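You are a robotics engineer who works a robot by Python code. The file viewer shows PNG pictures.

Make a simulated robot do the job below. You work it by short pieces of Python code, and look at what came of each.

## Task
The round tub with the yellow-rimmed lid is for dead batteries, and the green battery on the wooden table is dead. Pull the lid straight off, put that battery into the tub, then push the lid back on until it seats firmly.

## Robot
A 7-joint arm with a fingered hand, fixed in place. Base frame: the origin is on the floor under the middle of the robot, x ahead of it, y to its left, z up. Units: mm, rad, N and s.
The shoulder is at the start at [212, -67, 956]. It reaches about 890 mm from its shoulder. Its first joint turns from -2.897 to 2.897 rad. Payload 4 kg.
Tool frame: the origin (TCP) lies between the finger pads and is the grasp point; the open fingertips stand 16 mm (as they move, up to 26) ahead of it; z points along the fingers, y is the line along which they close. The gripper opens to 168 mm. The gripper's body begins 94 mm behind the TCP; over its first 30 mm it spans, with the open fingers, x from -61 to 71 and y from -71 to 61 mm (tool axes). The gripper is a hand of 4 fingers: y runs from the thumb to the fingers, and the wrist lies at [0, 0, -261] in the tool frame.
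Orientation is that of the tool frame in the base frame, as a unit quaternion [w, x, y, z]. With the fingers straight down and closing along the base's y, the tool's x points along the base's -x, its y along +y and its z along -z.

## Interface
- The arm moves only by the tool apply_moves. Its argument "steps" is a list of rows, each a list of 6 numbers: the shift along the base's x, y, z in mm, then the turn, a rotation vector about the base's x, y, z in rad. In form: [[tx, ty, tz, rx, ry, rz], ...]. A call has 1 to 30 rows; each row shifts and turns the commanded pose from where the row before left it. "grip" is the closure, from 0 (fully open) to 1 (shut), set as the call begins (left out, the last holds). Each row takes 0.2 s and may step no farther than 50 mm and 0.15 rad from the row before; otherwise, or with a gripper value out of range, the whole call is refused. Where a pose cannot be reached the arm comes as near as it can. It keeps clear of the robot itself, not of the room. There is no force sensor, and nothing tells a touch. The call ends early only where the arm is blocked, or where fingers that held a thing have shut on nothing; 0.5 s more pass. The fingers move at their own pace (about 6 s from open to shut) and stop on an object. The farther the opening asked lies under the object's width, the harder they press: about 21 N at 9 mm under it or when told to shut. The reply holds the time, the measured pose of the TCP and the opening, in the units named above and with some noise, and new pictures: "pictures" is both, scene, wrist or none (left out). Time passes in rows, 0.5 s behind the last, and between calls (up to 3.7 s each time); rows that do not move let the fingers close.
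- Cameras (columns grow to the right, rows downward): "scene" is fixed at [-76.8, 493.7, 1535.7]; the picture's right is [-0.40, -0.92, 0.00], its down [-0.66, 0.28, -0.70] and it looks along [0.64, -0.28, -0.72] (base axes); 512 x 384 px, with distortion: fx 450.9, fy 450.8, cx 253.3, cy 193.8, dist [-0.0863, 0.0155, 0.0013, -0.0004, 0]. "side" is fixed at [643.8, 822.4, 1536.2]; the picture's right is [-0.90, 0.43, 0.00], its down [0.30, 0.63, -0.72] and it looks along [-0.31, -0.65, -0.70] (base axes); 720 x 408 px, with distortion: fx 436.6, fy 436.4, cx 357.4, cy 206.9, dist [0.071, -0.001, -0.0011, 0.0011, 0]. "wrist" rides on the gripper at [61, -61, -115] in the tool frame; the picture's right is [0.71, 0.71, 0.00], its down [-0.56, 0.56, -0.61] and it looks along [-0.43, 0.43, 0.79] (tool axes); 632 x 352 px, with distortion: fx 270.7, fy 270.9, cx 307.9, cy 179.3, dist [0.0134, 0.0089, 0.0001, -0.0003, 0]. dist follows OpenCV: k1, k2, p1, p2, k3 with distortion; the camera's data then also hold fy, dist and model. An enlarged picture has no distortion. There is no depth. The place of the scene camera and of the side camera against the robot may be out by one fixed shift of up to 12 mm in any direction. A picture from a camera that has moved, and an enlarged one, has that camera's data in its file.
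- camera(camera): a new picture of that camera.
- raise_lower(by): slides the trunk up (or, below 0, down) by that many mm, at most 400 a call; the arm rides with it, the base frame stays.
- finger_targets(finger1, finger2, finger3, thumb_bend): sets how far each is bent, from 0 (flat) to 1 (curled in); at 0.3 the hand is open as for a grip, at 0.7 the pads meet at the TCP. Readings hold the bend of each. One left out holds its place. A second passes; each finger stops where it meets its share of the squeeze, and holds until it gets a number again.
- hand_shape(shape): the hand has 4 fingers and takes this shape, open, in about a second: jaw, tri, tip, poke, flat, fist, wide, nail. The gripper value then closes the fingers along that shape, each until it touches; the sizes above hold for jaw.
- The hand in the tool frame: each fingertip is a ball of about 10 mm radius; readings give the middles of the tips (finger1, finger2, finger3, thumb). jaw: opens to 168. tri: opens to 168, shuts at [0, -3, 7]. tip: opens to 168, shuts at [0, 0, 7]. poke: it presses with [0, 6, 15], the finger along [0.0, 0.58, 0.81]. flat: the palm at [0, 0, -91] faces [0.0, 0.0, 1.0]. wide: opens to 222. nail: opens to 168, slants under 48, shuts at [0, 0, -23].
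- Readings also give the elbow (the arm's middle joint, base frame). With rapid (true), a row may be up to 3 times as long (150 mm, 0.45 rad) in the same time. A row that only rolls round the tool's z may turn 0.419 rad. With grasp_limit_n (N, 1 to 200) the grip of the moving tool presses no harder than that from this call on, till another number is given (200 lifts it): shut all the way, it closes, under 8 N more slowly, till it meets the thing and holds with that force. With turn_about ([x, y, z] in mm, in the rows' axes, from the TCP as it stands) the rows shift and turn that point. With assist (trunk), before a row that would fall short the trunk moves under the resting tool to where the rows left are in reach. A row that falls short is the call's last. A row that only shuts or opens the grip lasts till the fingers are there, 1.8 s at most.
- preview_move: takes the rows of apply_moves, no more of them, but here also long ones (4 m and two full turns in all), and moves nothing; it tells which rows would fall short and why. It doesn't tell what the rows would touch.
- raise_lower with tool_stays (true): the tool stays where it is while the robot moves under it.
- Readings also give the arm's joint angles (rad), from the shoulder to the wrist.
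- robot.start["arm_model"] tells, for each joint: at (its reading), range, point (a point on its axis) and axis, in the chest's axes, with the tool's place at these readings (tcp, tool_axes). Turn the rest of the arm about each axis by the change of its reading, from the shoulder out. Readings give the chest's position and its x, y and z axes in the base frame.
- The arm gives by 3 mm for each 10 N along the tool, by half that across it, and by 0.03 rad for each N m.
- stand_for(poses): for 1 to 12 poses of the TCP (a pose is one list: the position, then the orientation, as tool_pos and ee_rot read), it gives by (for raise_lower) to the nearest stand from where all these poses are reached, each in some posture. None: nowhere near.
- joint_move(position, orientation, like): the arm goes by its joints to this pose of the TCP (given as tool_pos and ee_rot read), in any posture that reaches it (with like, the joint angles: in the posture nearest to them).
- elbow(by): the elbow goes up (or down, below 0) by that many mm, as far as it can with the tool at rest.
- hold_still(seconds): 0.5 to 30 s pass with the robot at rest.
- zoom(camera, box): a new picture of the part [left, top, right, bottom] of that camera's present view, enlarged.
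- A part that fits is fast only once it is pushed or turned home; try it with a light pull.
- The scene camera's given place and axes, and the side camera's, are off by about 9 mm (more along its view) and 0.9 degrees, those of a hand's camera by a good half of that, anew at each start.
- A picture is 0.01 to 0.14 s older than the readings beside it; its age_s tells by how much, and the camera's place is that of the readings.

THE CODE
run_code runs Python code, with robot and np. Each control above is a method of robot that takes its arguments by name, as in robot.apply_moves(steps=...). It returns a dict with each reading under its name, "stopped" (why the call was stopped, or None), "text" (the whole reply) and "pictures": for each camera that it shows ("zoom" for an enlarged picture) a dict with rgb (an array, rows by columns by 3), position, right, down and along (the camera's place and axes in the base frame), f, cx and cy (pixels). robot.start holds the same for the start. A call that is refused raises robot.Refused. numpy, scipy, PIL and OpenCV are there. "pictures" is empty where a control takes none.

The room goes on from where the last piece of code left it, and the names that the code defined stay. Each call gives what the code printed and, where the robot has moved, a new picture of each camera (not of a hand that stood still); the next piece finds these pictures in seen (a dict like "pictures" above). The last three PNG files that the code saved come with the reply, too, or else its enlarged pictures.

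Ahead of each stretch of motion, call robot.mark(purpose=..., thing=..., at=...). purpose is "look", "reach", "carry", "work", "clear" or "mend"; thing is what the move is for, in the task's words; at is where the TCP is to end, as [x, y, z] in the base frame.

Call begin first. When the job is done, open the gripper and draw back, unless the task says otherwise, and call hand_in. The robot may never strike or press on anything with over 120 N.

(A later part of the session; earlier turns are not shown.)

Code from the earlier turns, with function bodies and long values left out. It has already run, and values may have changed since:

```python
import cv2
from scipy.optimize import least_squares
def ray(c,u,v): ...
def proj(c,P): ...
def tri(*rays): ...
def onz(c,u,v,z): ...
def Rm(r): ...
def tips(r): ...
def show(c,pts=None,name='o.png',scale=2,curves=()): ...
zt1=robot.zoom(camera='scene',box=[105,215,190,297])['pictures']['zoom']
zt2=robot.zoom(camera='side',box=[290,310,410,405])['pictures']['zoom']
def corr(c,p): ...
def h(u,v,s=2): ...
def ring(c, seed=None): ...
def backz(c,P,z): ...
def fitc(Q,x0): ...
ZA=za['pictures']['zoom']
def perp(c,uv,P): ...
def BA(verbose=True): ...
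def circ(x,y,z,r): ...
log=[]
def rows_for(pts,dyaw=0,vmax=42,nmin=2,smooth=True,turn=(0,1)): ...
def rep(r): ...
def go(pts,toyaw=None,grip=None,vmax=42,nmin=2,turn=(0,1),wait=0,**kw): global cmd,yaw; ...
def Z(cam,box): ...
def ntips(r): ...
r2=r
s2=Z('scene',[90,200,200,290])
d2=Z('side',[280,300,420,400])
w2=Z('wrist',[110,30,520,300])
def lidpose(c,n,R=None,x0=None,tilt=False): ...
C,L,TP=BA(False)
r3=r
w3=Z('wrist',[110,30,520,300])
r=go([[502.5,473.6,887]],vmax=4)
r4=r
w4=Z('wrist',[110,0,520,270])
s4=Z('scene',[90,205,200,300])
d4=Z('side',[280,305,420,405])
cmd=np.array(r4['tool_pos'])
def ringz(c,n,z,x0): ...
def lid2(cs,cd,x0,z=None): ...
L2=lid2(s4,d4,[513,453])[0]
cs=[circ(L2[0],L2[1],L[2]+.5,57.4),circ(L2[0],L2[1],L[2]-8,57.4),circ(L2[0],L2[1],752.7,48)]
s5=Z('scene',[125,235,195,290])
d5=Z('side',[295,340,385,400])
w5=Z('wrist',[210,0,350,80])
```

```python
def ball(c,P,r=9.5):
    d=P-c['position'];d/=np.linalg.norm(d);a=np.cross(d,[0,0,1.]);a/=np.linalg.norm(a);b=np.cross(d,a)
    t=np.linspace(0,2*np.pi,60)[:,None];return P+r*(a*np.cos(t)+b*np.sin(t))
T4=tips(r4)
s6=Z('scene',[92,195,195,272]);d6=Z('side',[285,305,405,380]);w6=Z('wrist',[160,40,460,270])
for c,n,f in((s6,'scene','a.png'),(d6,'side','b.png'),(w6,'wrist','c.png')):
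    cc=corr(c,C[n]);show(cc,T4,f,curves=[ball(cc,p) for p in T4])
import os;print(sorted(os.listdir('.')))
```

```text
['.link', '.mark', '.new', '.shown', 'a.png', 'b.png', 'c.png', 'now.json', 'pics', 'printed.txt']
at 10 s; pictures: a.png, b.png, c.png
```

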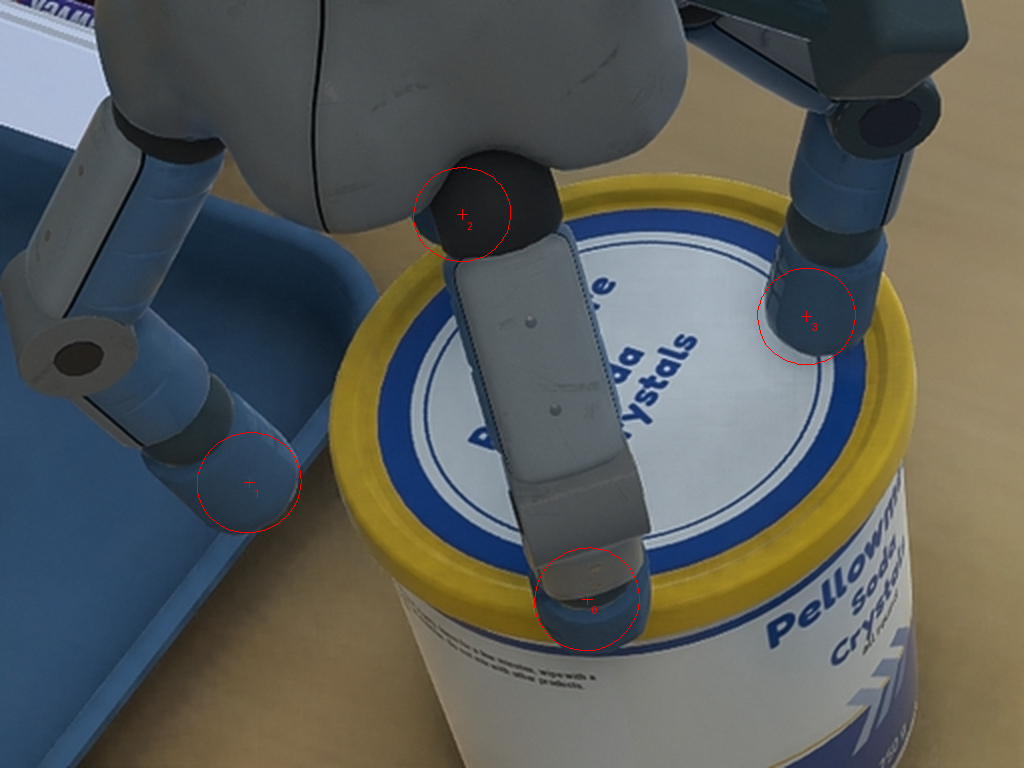

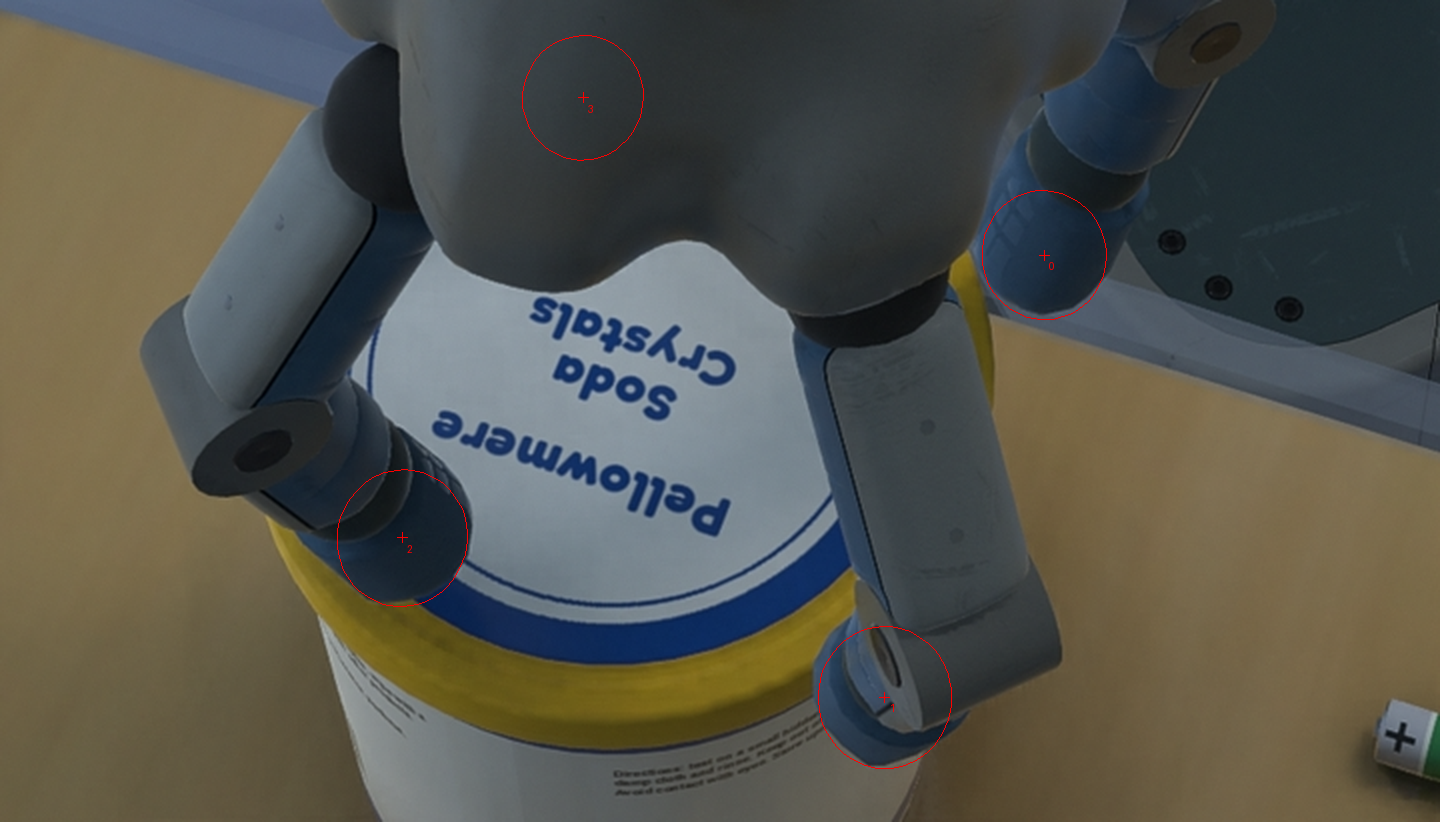

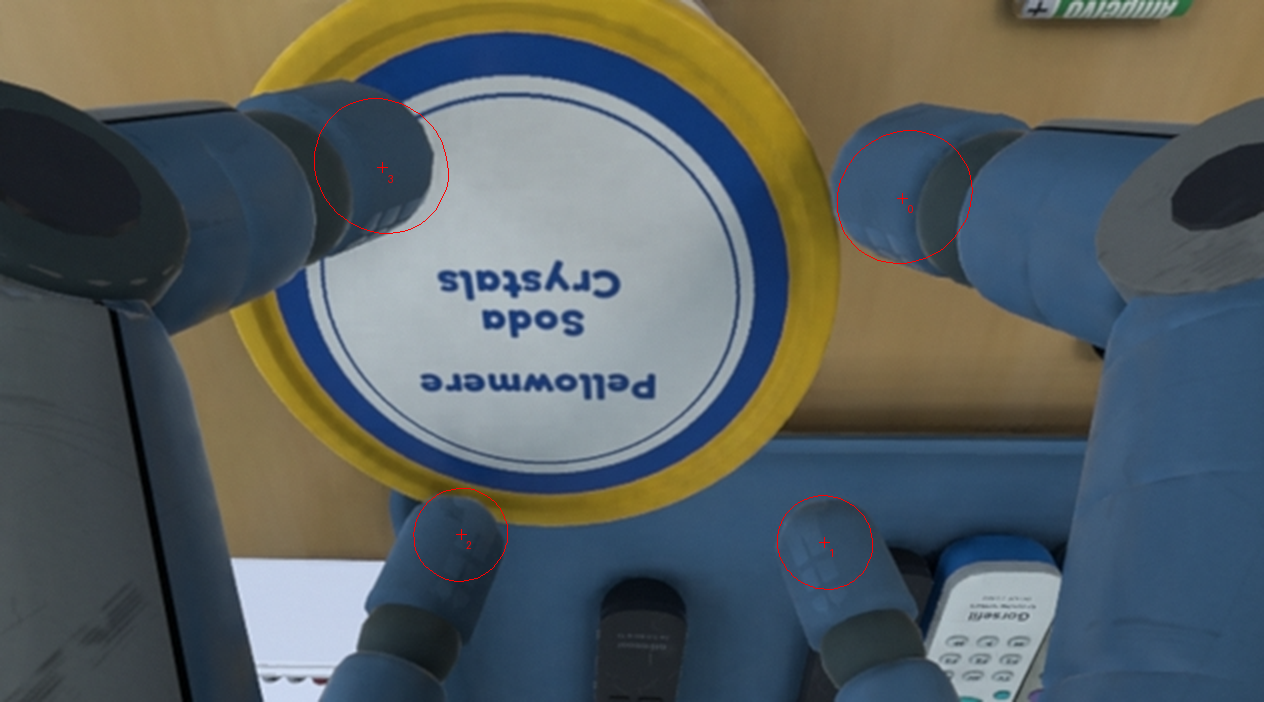

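```python
robot.mark(purpose='mend',thing='the yellow-rimmed lid',at=[513.2,453.8,861])
r=go([[513.2,453.8,886]],grip=0.23,vmax=6,wait=1)
if r['finger_gap']>125:
    r=go([[513.2,453.8,861.3]],vmax=10)
w7=Z('wrist',[110,30,520,300]);print(lidpose(w7,'wrist',x0=L2),lidpose(w7,'wrist',x0=L2)[0]-r['tool_pos'])
print(lidpose(w2,'wrist')[0]-r2['tool_pos'],lidpose(w3,'wrist')[0]-r3['tool_pos'])
```

```text
{'stopped': None, 'time_s': 11.4, 'tool_pos': [513.0, 453.8, 886.2], 'ee_rot': [-0.001, -0.001, 1.0, -0.001], 'finger_gap': 128.3, 'bend': [0.39, 0.39, 0.39, 0.4], 'fingertips': [[74.7, 0.1, 7.1], [-0.7, 74.0, 7.1], [-74.1, -0.8, 6.5], [-0.5, -74.4, 6.2]], 'joint angles': [-0.394, -0.522, 0.766, 1.112, 0.0, 1.264, -0.656]} cmd [513.2 453.8 886. ]
{'stopped': None, 'time_s': 12.5, 'tool_pos': [512.9, 452.6, 861.4], 'ee_rot': [-0.001, -0.001, 1.0, -0.001], 'finger_gap': 128.3, 'bend': [0.39, 0.39, 0.39, 0.4], 'fingertips': [[74.7, 0.1, 7.1], [-0.7, 74.0, 7.1], [-74.1, -0.8, 6.5], [-0.5, -74.4, 6.2]], 'joint angles': [-0.384, -0.532, 0.798, 1.143, 0.0, 1.201, -0.654]} cmd [513.2 453.8 861.3]
(array([513.686, 454.348, 862.831]), np.float64(0.1400934139354142)) [0.786 1.748 1.431]
[ 1.424 -0.002 -3.559] [-0.382 -0.031 -4.043]
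at 13 s; pictures: scene, wrist, side, 039_zoom.png
```

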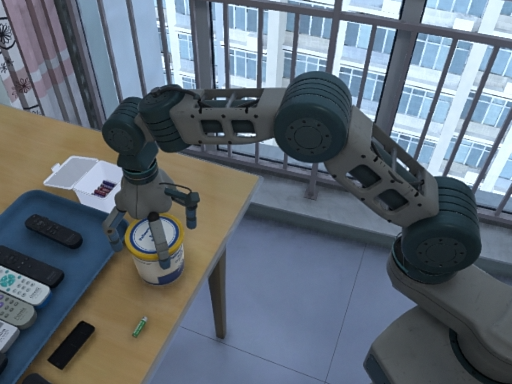

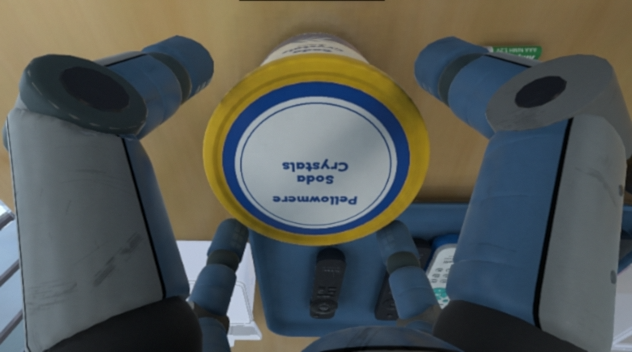

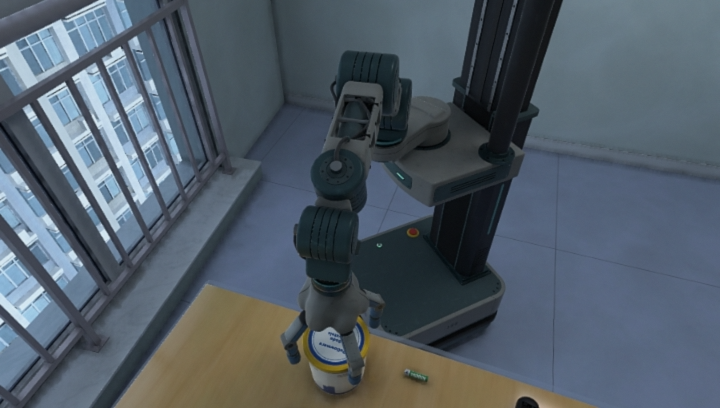

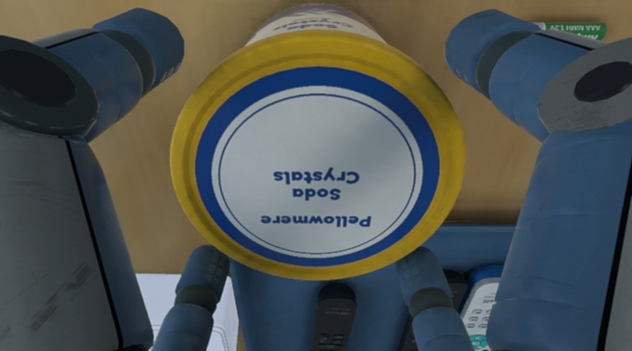

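```python
r=go([[513.6,455,861.3]],grip=0.39,nmin=2,wait=3,grasp_limit_n=12)
def look(x0=None,sb=[95,200,205,295],db=[275,300,415,400]):
    global wz,sz,dz
    r=log[-1];x0=np.array(r['tool_pos'] if x0 is None else x0)
    wz=Z('wrist',[110,10,520,280]);sz=Z('scene',sb);dz=Z('side',db)
    a=lidpose(wz,'wrist',x0=x0);print('wrist',a,'rel',a[0]-r['tool_pos'])
    try:print('fixed',lid2(sz,dz,a[0][:2],a[0][2]))
    except Exception as e:print(e)
    return a[0]
look();s8,d8=sz,dz
```

```text
{'stopped': None, 'time_s': 14.1, 'tool_pos': [513.7, 454.3, 861.2], 'ee_rot': [-0.001, -0.001, 1.0, -0.001], 'finger_gap': 112.2, 'bend': [0.43, 0.43, 0.43, 0.44], 'fingertips': [[65.9, -0.5, 6.5], [-0.4, 65.2, 6.7], [-66.2, 0.9, 7.6], [-0.1, -65.4, 5.7]], 'joint angles': [-0.387, -0.531, 0.801, 1.138, 0.0, 1.203, -0.653]} cmd [513.6 455.  861.3]
wrist (array([513.638, 454.585, 863.094]), np.float64(0.1358043155817299)) rel [-0.062  0.285  1.894]
fixed (array([513.381, 454.611, 862.635]), [0.007398125230803902, 0.007398125230858514])
at 14 s; pictures: scene, wrist, side, 042_zoom.png, 043_zoom.png, 044_zoom.png
```

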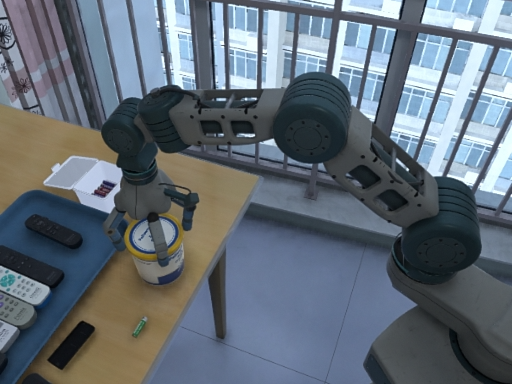

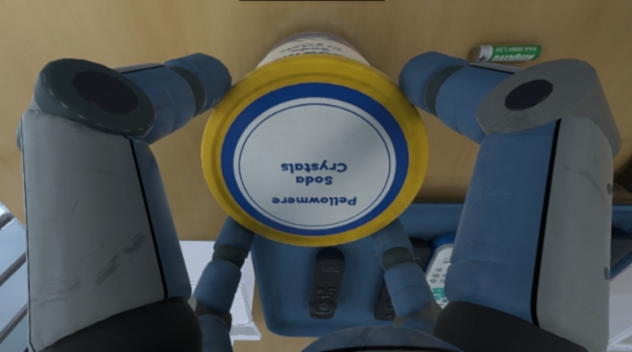

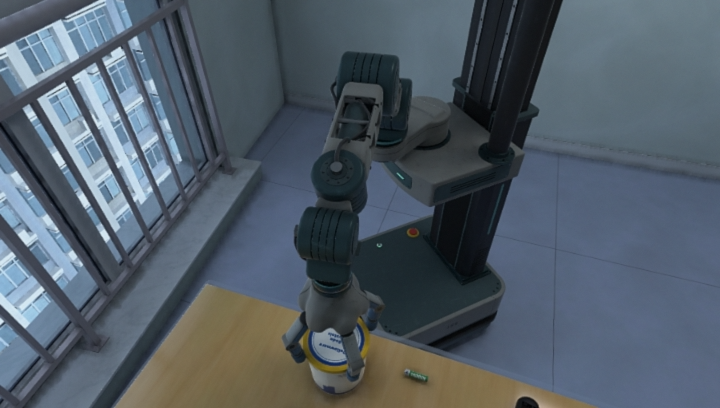

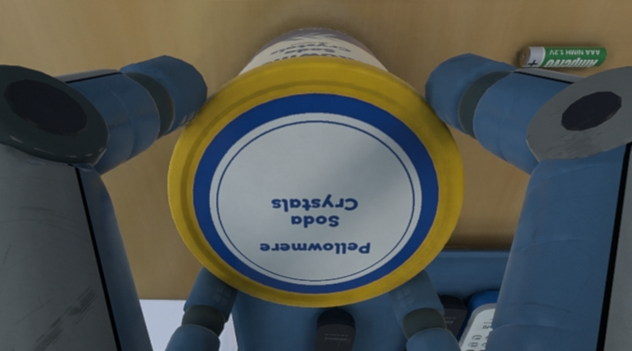

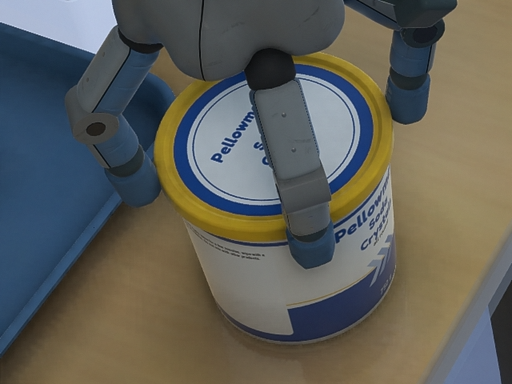

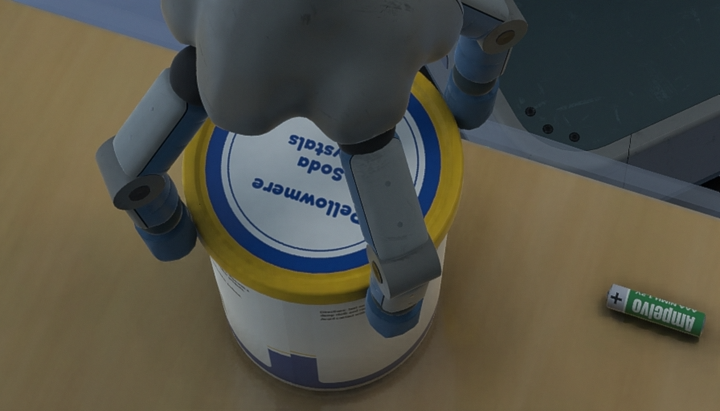

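```python
robot.mark(purpose='work',thing='the yellow-rimmed lid',at=[513.6,455,890])
r=go([[513.6,455,869.3]],vmax=3)
look();s9,d9=sz,dz
def shift(a,b,box,m=25):
    x0,y0,x1,y1=box;g=lambda c:cv2.cvtColor(c['rgb'],cv2.COLOR_RGB2GRAY).astype(np.float32)
    T=g(a)[y0:y1,x0:x1];I=cv2.copyMakeBorder(g(b),m,m,m,m,cv2.BORDER_REPLICATE)[y0:y1+2*m,x0:x1+2*m]
    M=cv2.matchTemplate(I,T,cv2.TM_CCOEFF_NORMED);j,i=np.unravel_index(M.argmax(),M.shape)
    return int(i-m),int(j-m),float(M.max())
print(shift(s8,s9,(270,290,340,340)),shift(d8,d9,(255,340,325,385)))
```

```text
{'stopped': None, 'time_s': 15.3, 'tool_pos': [513.2, 455.0, 868.9], 'ee_rot': [-0.001, -0.001, 1.0, -0.001], 'finger_gap': 112.1, 'bend': [0.43, 0.43, 0.43, 0.44], 'fingertips': [[65.9, -0.5, 6.5], [-0.4, 65.2, 6.7], [-66.2, 0.9, 7.6], [-0.1, -65.4, 5.7]], 'joint angles': [-0.391, -0.525, 0.791, 1.127, 0.0, 1.223, -0.656]} cmd [513.6 455.  869.3]
wrist (array([513.446, 455.796, 870.285]), np.float64(0.15877709388831818)) rel [0.246 0.796 1.385]
fixed (array([513.818, 455.11 , 870.64 ]), [0.09363748859948472, 0.09363748859963068])
(-1, 0, 0.9977203607559204) (0, 2, 0.9877498149871826)
at 15 s; pictures: scene, wrist, side, 047_zoom.png, 048_zoom.png, 049_zoom.png
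```

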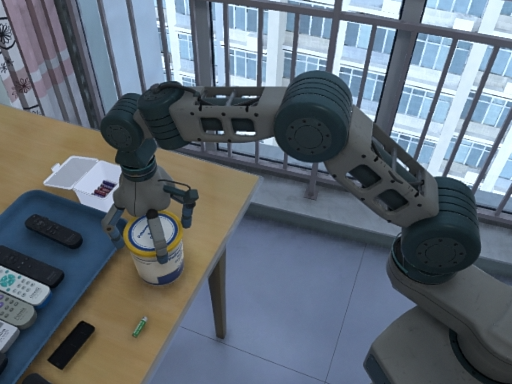

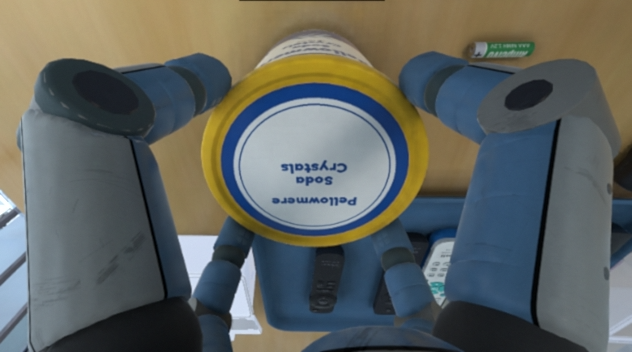

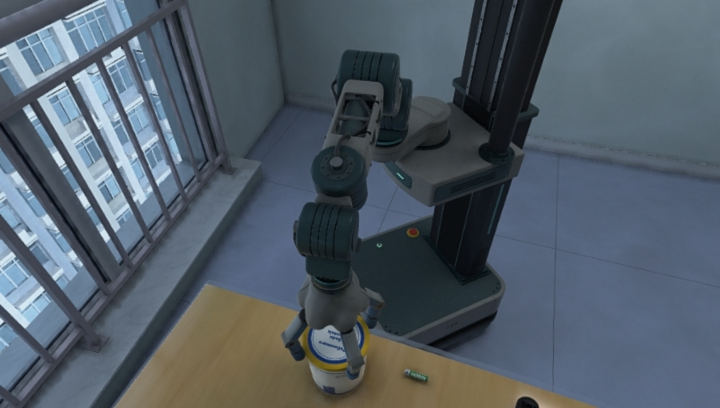

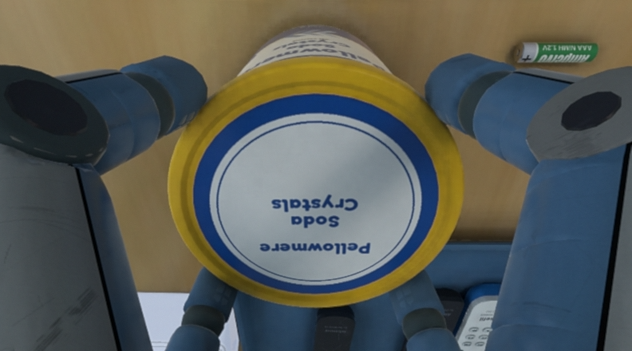

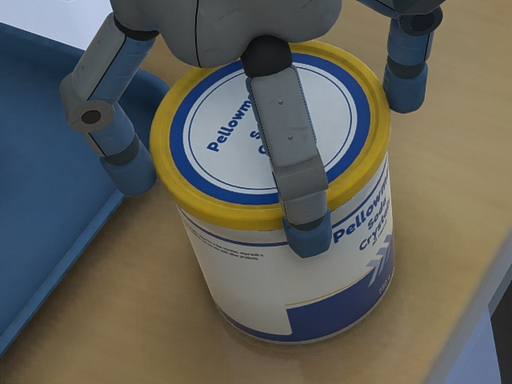

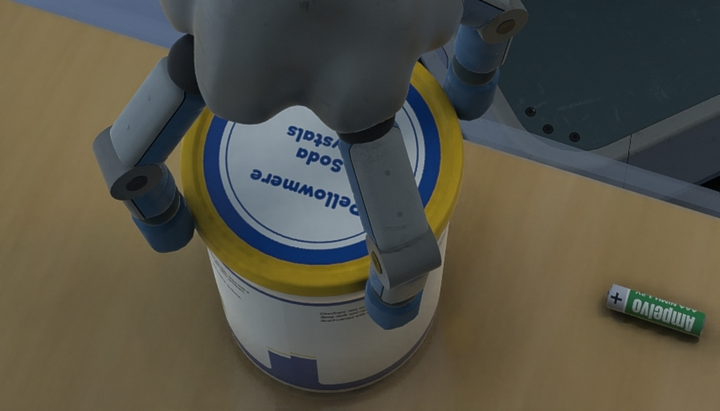

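```python
robot.mark(purpose='carry',thing='the yellow-rimmed lid',at=[630,335,768])
pts=[[513.6,455,895],[513.6,455,915],[630,335,915],[630,335,850],[630,335,778]]
R=rows_for(pts,vmax=28);print(np.cumsum(R[:,:3],0)+cmd);print(robot.preview_move(steps=R.tolist())['text'])
r=go(pts,vmax=28)
look(sb=[110,150,260,290],db=[190,280,400,408])
```

```text
[[513.6   455.    874.897]
 [513.6   455.    891.688]
 [522.105 446.232 911.186]
 [541.467 426.271 914.096]
 [560.943 406.193 914.912]
 [580.425 386.108 914.892]
 [599.825 366.108 912.492]
 [618.55  346.804 905.144]
 [630.    335.    884.344]
 [630.    335.    856.359]
 [630.    335.    828.373]
 [630.    335.    800.388]
 [630.    335.    783.597]
 [630.    335.    778.   ]]
every row is in reach
fingertips at the last pose, as now bent (base frame): [[564.0, 334.0, 771.0], [630.0, 401.0, 771.0], [695.0, 335.0, 771.0], [630.0, 270.0, 772.0]]
{'stopped': None, 'time_s': 18.6, 'tool_pos': [629.9, 334.6, 778.7], 'ee_rot': [-0.001, -0.001, 1.0, -0.001], 'finger_gap': 112.1, 'bend': [0.43, 0.43, 0.43, 0.44], 'fingertips': [[65.9, -0.5, 6.5], [-0.4, 65.2, 6.7], [-66.2, 0.9, 7.6], [-0.1, -65.4, 5.7]], 'joint angles': [-0.23, -0.398, 0.984, 1.105, 0.0, 1.052, -0.942]} cmd [630. 335. 778.]
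wrist (array([630.404, 335.256, 779.259]), np.float64(0.15347262605601486)) rel [0.504 0.656 0.559]
fixed (array([629.639, 336.465, 781.375]), [0.2979821775539574, 0.2979821775539936])
at 19 s; pictures: scene, wrist, side, 053_zoom.png, 054_zoom.png, 055_zoom.png
```

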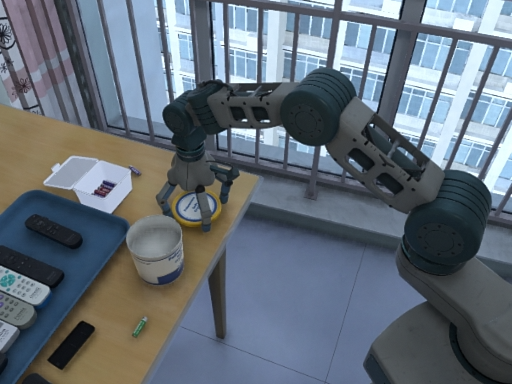

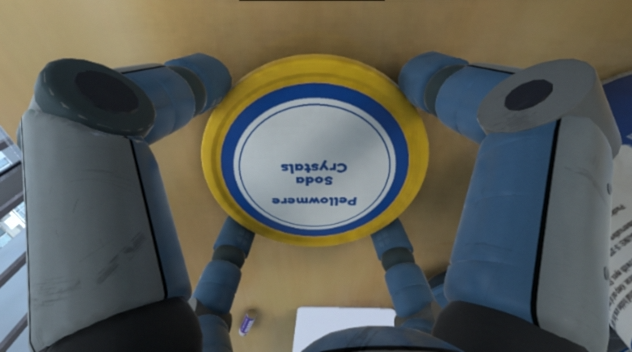

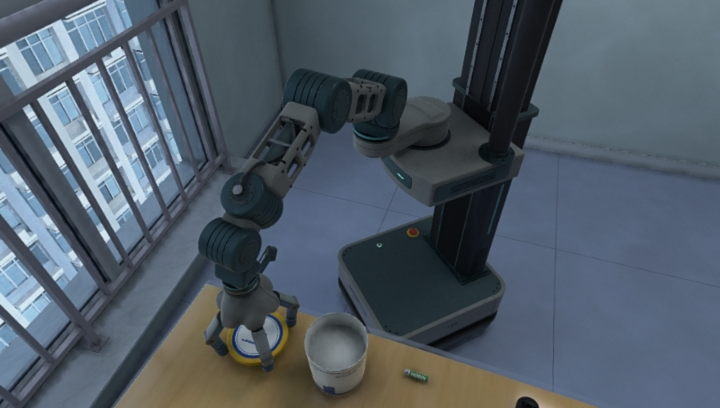

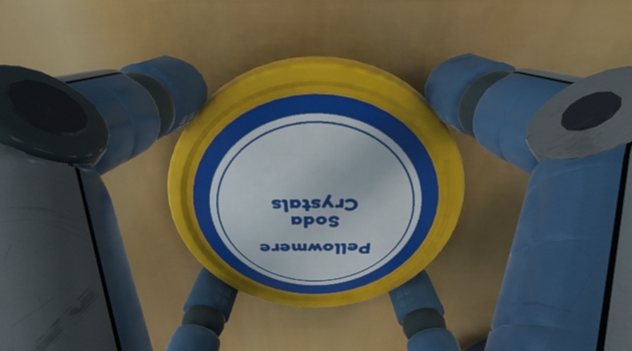

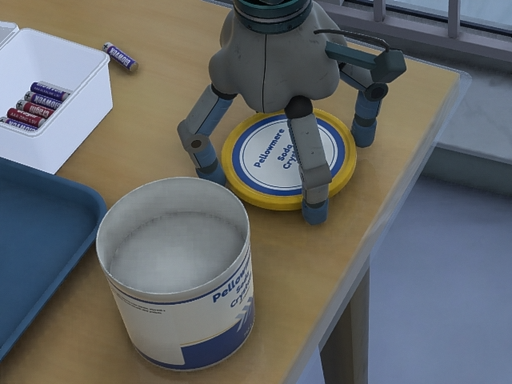

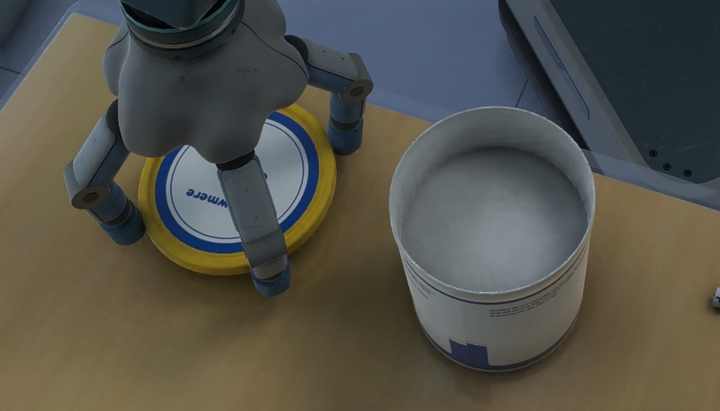

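```python
r=go([[630,335,768]],vmax=4)
look(sb=[150,160,250,240],db=[195,280,315,380])
```

```text
{'stopped': None, 'time_s': 19.9, 'tool_pos': [630.9, 334.3, 768.1], 'ee_rot': [-0.001, -0.001, 1.0, -0.001], 'finger_gap': 112.1, 'bend': [0.43, 0.43, 0.43, 0.44], 'fingertips': [[65.9, -0.5, 6.5], [-0.4, 65.2, 6.7], [-66.2, 0.9, 7.6], [-0.1, -65.4, 5.7]], 'joint angles': [-0.232, -0.396, 1.005, 1.103, 0.0, 1.033, -0.944]} cmd [630. 335. 768.]
wrist (array([630.858, 334.825, 769.875]), np.float64(0.16088697036536814)) rel [-0.042  0.525  1.775]
fixed (array([630.231, 336.38 , 771.296]), [0.3482236248942632, 0.3482236248943333])
at 20 s; pictures: scene, wrist, side, 058_zoom.png, 059_zoom.png, 060_zoom.png
```

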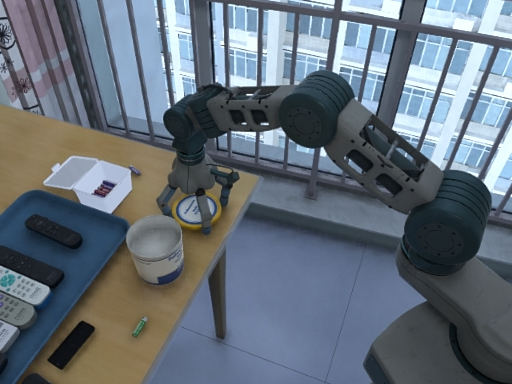

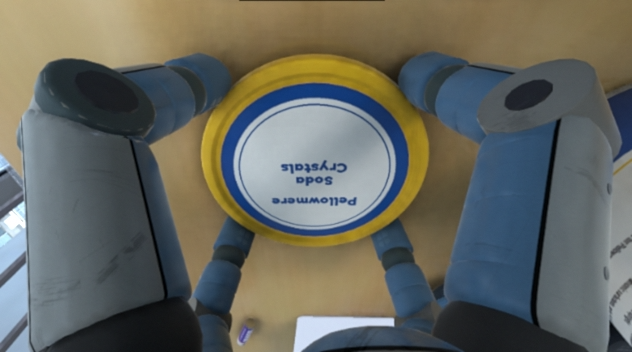

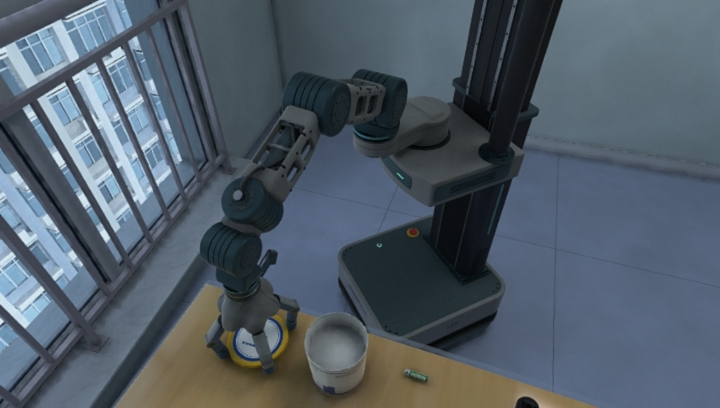

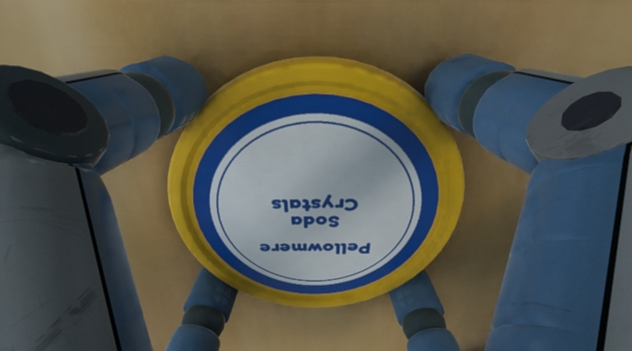

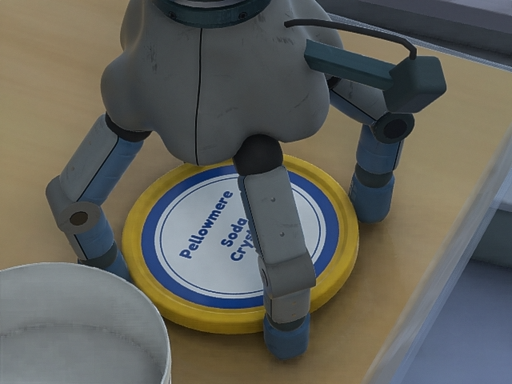

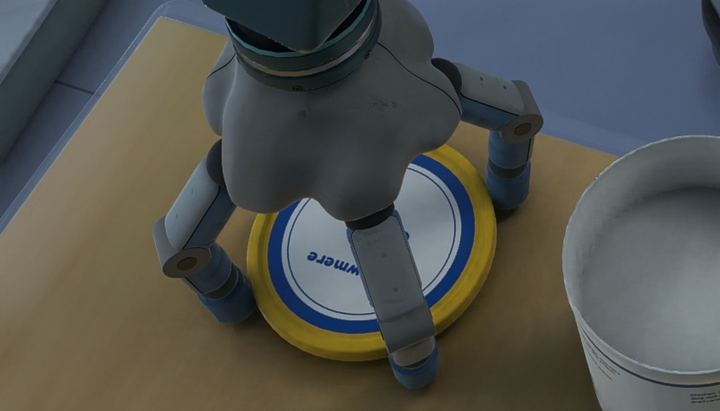

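```python
r=go([[630,335,765.5]],vmax=3,nmin=1)
look(sb=[150,160,250,240],db=[195,280,315,380])
```

```text
{'stopped': None, 'time_s': 20.6, 'tool_pos': [630.6, 334.6, 767.4], 'ee_rot': [0.0, -0.001, 1.0, -0.001], 'finger_gap': 111.9, 'bend': [0.43, 0.43, 0.43, 0.44], 'fingertips': [[65.9, -0.5, 6.5], [-0.4, 65.2, 6.7], [-66.2, 0.9, 7.6], [-0.1, -65.4, 5.7]], 'joint angles': [-0.23, -0.396, 1.009, 1.105, 0.002, 1.026, -0.944]} cmd [630.  335.  765.5]
wrist (array([629.748, 334.527, 767.09 ]), np.float64(0.18303208927064674)) rel [-0.852 -0.073 -0.31 ]
fixed (array([630.089, 335.923, 768.922]), [0.3770929653351214, 0.3770929653352011])
at 21 s; pictures: scene, wrist, side, 063_zoom.png, 064_zoom.png, 065_zoom.png
```

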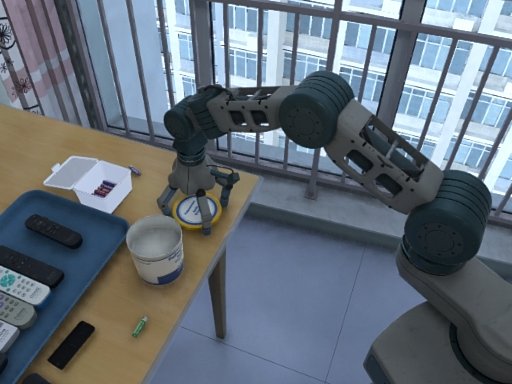

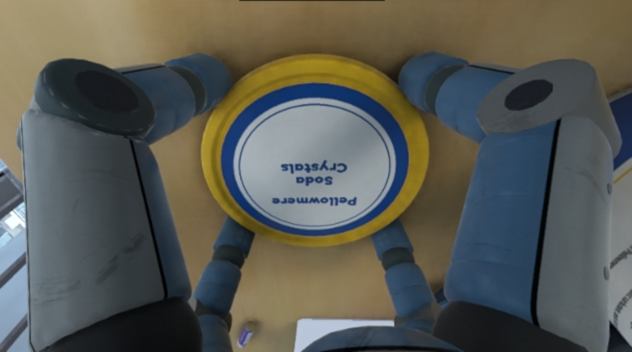

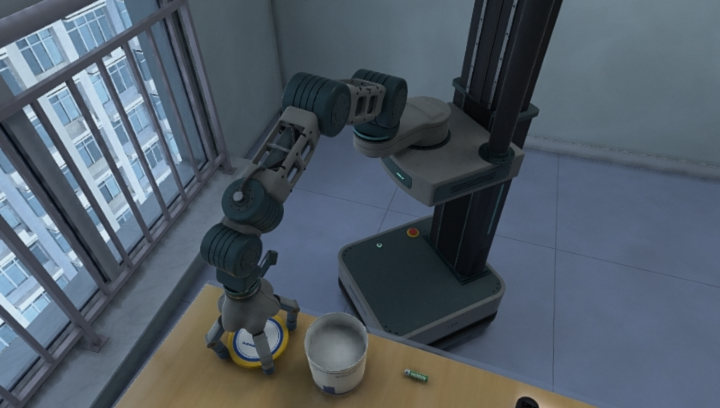

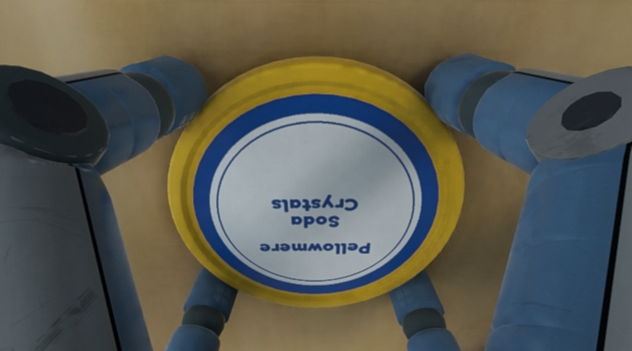

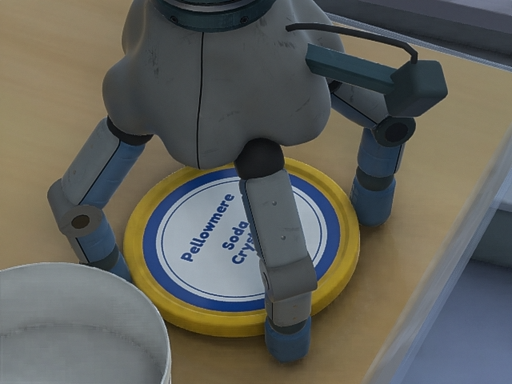

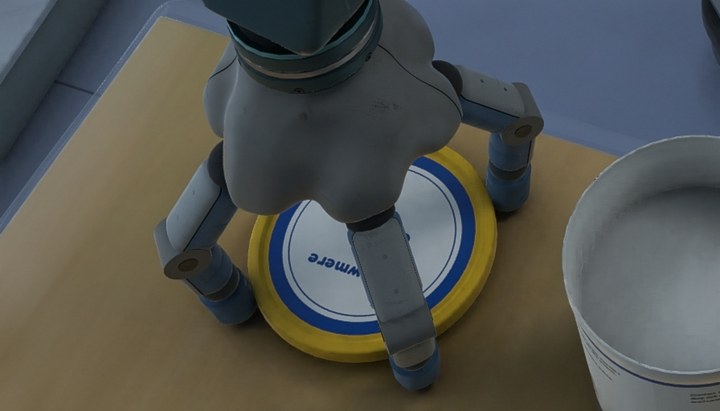

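```python
robot.mark(purpose='clear',thing='the yellow-rimmed lid',at=[630,335,765.5])
r=robot.apply_moves(steps=[[0]*6],grip=0.27);rep(r)
look([630,335,760],sb=[150,160,250,240],db=[195,280,315,380]);wtab=wz
```

```text
{'stopped': None, 'time_s': 21.9, 'tool_pos': [630.5, 334.7, 767.0], 'ee_rot': [-0.001, -0.001, 1.0, -0.001], 'finger_gap': 122.3, 'bend': [0.41, 0.41, 0.41, 0.41], 'fingertips': [[70.5, -0.9, 6.9], [-0.4, 70.4, 6.7], [-70.5, 0.2, 7.1], [0.5, -69.6, 5.8]], 'joint angles': [-0.23, -0.396, 1.011, 1.105, 0.0, 1.026, -0.944]} cmd [630.  335.  765.5]
wrist (array([629.649, 335.201, 759.311]), np.float64(0.14140899023688291)) rel [-0.851  0.501 -7.689]
fixed (array([629.998, 336.582, 761.299]), [0.3875398555674704, 0.3875398555676023])
at 22 s; pictures: scene, wrist, side, 068_zoom.png, 069_zoom.png, 070_zoom.png
```

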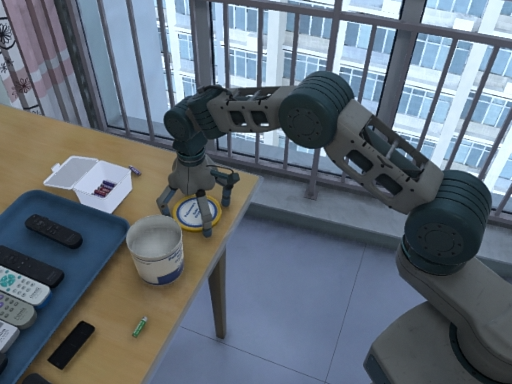

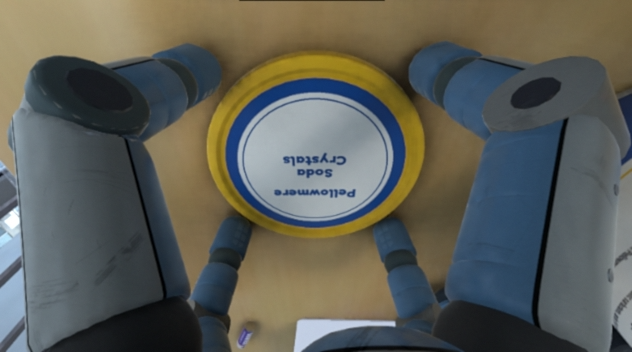

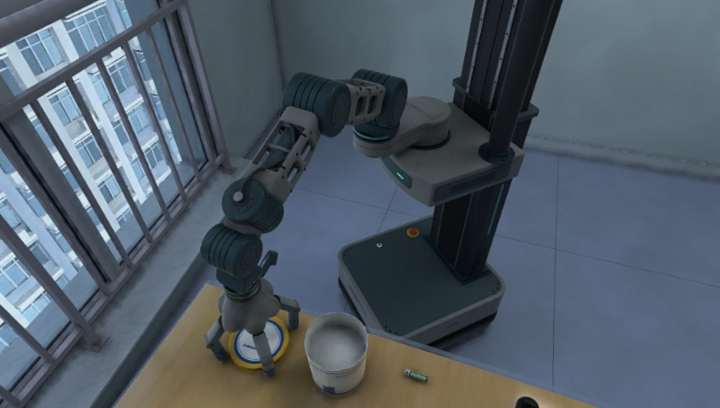

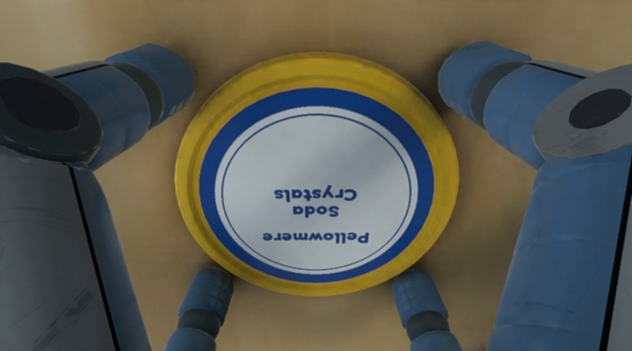

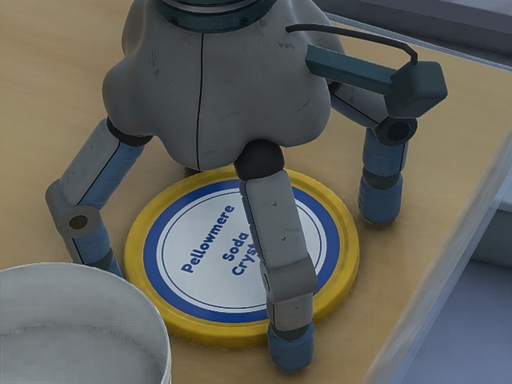

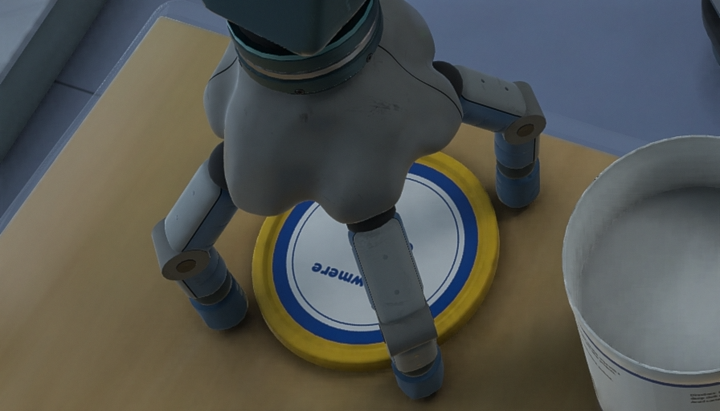

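```python
sb=Z('scene',[112,205,200,345]);db=Z('side',[295,305,440,405]);ZA2=Z('scene',[110,300,170,350])
A=corr(sb,C['scene']);B=corr(db,C['side'])
cs=[circ(513.8,455.1,860,54.6),circ(513.8,455.1,825,51),circ(513.8,455.1,752.7,48)]
show(A,None,'a.png',curves=cs);show(B,None,'b.png',curves=cs)
zc_=757.6
print(onz(corr(ZA,C['scene']),301,137,zc_),onz(corr(ZA,C['scene']),214,276,zc_))
Bz=corr(zt2,C['side']);print(onz(Bz,*h(1203,537),zc_),onz(Bz,*h(1398,598),zc_))
Wz=corr(w4,C['wrist']);print(onz(Wz,474,49,756.5),onz(Wz,548,49.5,756.5))
```

```text
[404.281 514.89  757.6  ] [374.631 544.12  757.6  ]
[404.751 514.217 757.6  ] [374.873 543.418 757.6  ]
[406.288 512.978 756.5  ] [374.428 544.614 756.5  ]
at 22 s; pictures: a.png, b.png
```

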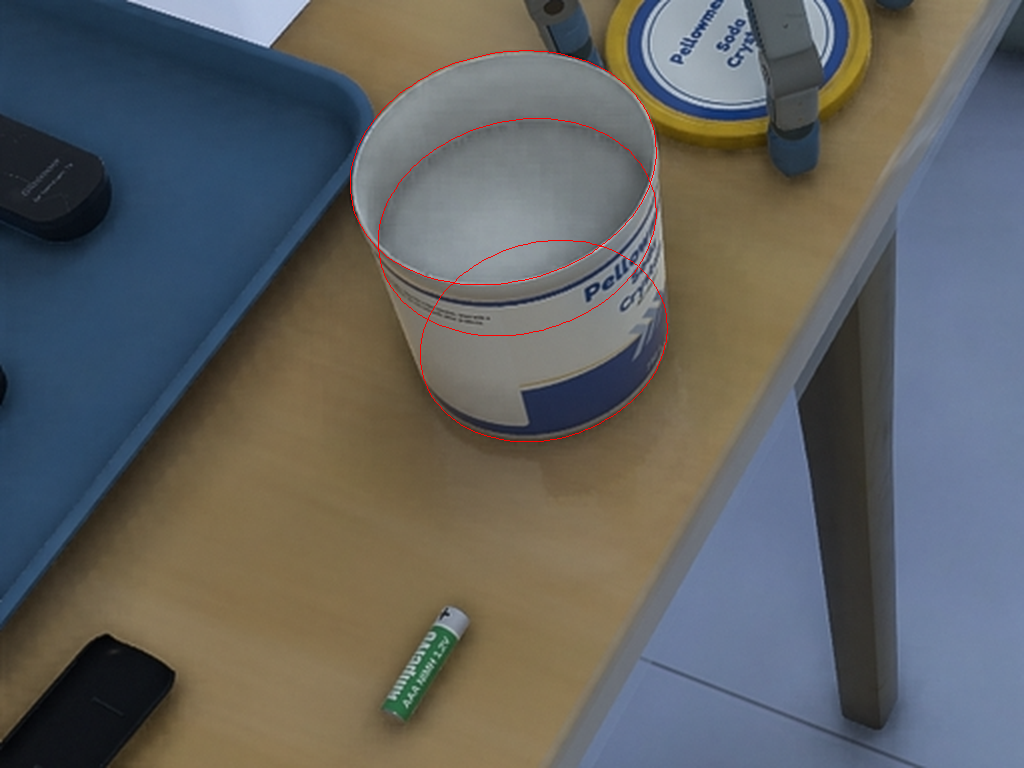

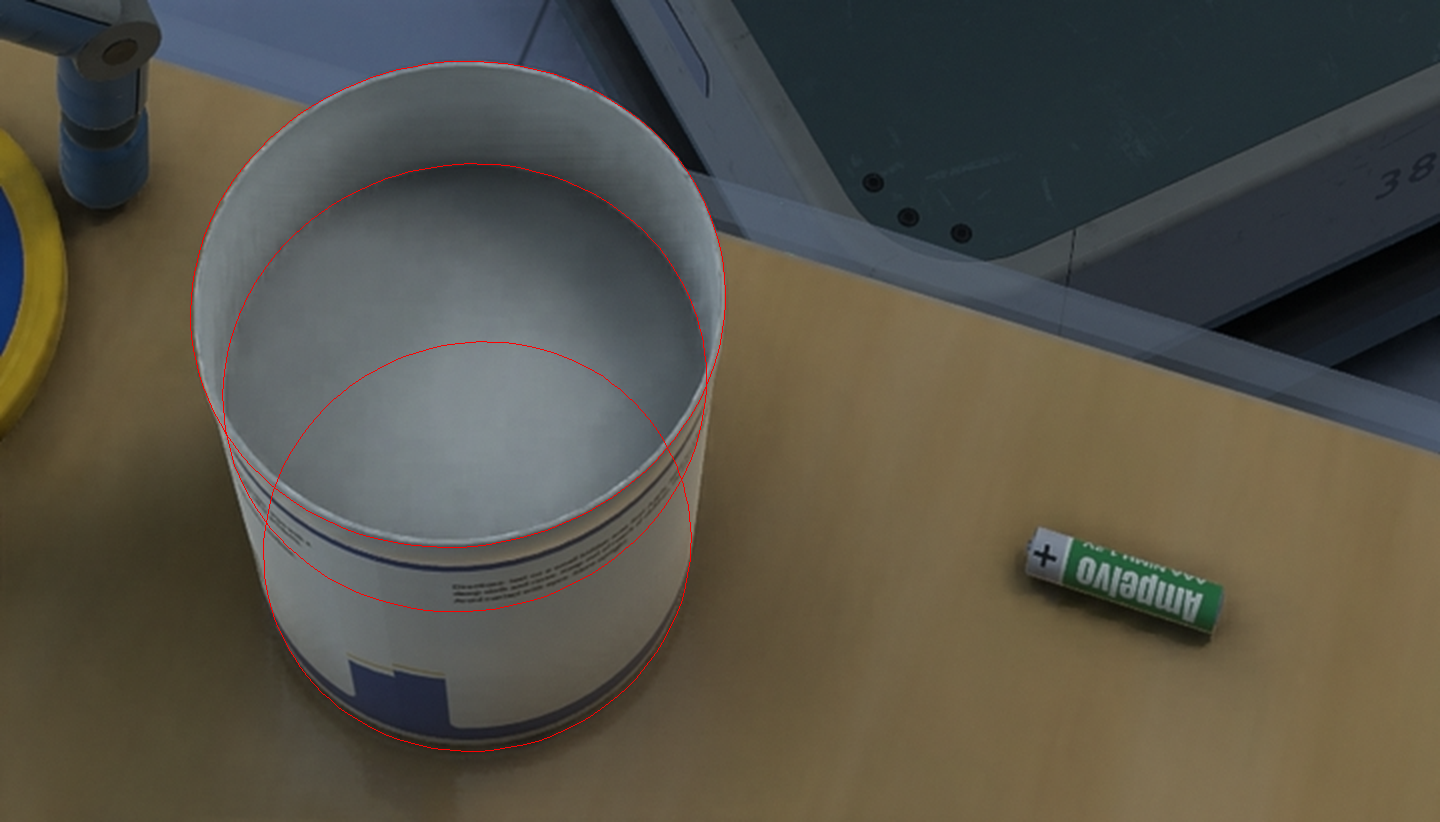

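```python
robot.mark(purpose='clear',thing='the yellow-rimmed lid',at=[600,360,905])
r=go([[630,335,800],[630,335,850],[600,360,905]],vmax=35)
robot.mark(purpose='reach',thing='the green battery',at=[390,529,745])
r=robot.hand_shape(shape='nail');rep(r);print(r['text'])
```

```text
{'stopped': None, 'time_s': 23.7, 'tool_pos': [600.3, 360.9, 905.3], 'ee_rot': [-0.001, -0.001, 1.0, -0.001], 'finger_gap': 123.4, 'bend': [0.41, 0.41, 0.41, 0.41], 'fingertips': [[70.5, -0.9, 6.9], [0.3, 70.9, 7.6], [-70.5, 0.2, 7.1], [0.6, -71.1, 6.2]], 'joint angles': [-0.29, -0.398, 0.756, 1.065, 0.003, 1.321, -0.887]} cmd [600. 360. 905.]
{'stopped': None, 'time_s': 24.6, 'tool_pos': [600.6, 360.7, 905.0], 'ee_rot': [-0.001, -0.001, 1.0, -0.001], 'finger_gap': 167.0, 'bend': [0.06, 0.31, 0.06, 0.3], 'fingertips': [[122.1, -0.6, -10.9], [0.3, 91.8, 6.7], [-121.8, -0.1, -10.4], [-0.6, -92.6, 7.6]], 'joint angles': [-0.29, -0.398, 0.756, 1.063, 0.0, 1.321, -0.885]} cmd [600. 360. 905.]
time_s: 24.6
tool_pos: [600.6, 360.7, 905.0]
ee_rot: [-0.001, -0.001, 1.0, -0.001]
finger_gap: 167.0
shape: nail
bend: [0.06, 0.31, 0.06, 0.3]
fingertips: [[122.1, -0.6, -10.9], [0.3, 91.8, 6.7], [-121.8, -0.1, -10.4], [-0.6, -92.6, 7.6]]
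joint angles: [-0.29, -0.398, 0.756, 1.063, 0.0, 1.321, -0.885]
elbow: [377.4, 176.9, 1201.7]
trunk travel left (down, up): [-520.0, 70.0]
chest position: [0.7, 0.2, 1035.7]
chest axes: [[1.0, 0.0, -0.0001], [0.0, 1.0, -0.0002], [0.0001, 0.0002, 1.0]]
at 25 s; pictures: scene, wrist, side
```

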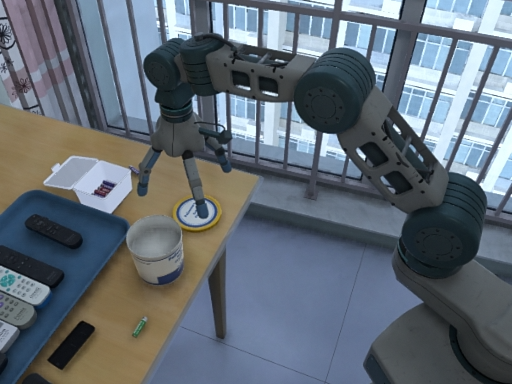

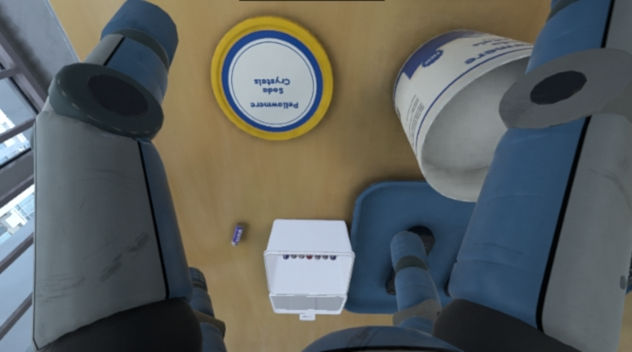

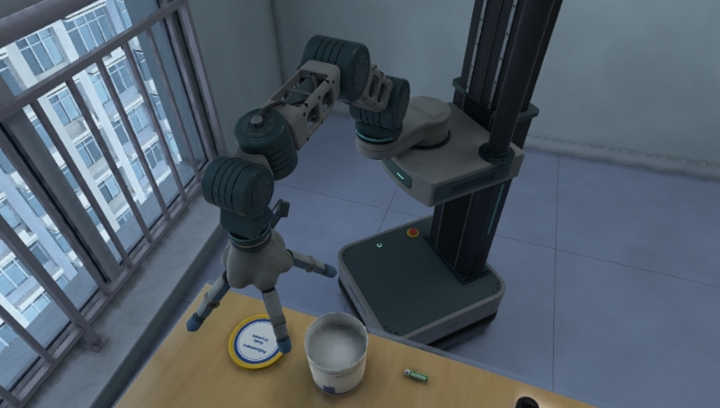

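```python
Y=np.radians(-62)
pts=[[420,505,905],[390,529,880]]
print(robot.preview_move(steps=rows_for(pts,Y,nmin=20).tolist()+[[0,0,-145,0,0,0]])['text'])
r=go(pts,toyaw=Y,grip=0.865,nmin=20)
```

```text
every row is in reach
fingertips at the last pose, as now bent (base frame): [[334.0, 636.0, 746.0], [472.0, 572.0, 729.0], [448.0, 421.0, 747.0], [309.0, 485.0, 728.0]]
{'stopped': None, 'time_s': 29.1, 'tool_pos': [390.7, 529.1, 881.8], 'ee_rot': [-0.002, 0.513, 0.858, -0.001], 'finger_gap': 23.0, 'bend': [0.04, 0.72, 0.04, 0.49], 'fingertips': [[124.4, 0.5, -12.3], [-0.6, 20.9, -23.1], [-123.7, -0.2, -13.5], [0.4, -20.6, -23.1]], 'joint angles': [-0.642, -0.494, 0.688, 1.264, -0.009, 1.192, 0.653]} cmd [390. 529. 880.]
at 29 s; pictures: scene, wrist, side
```

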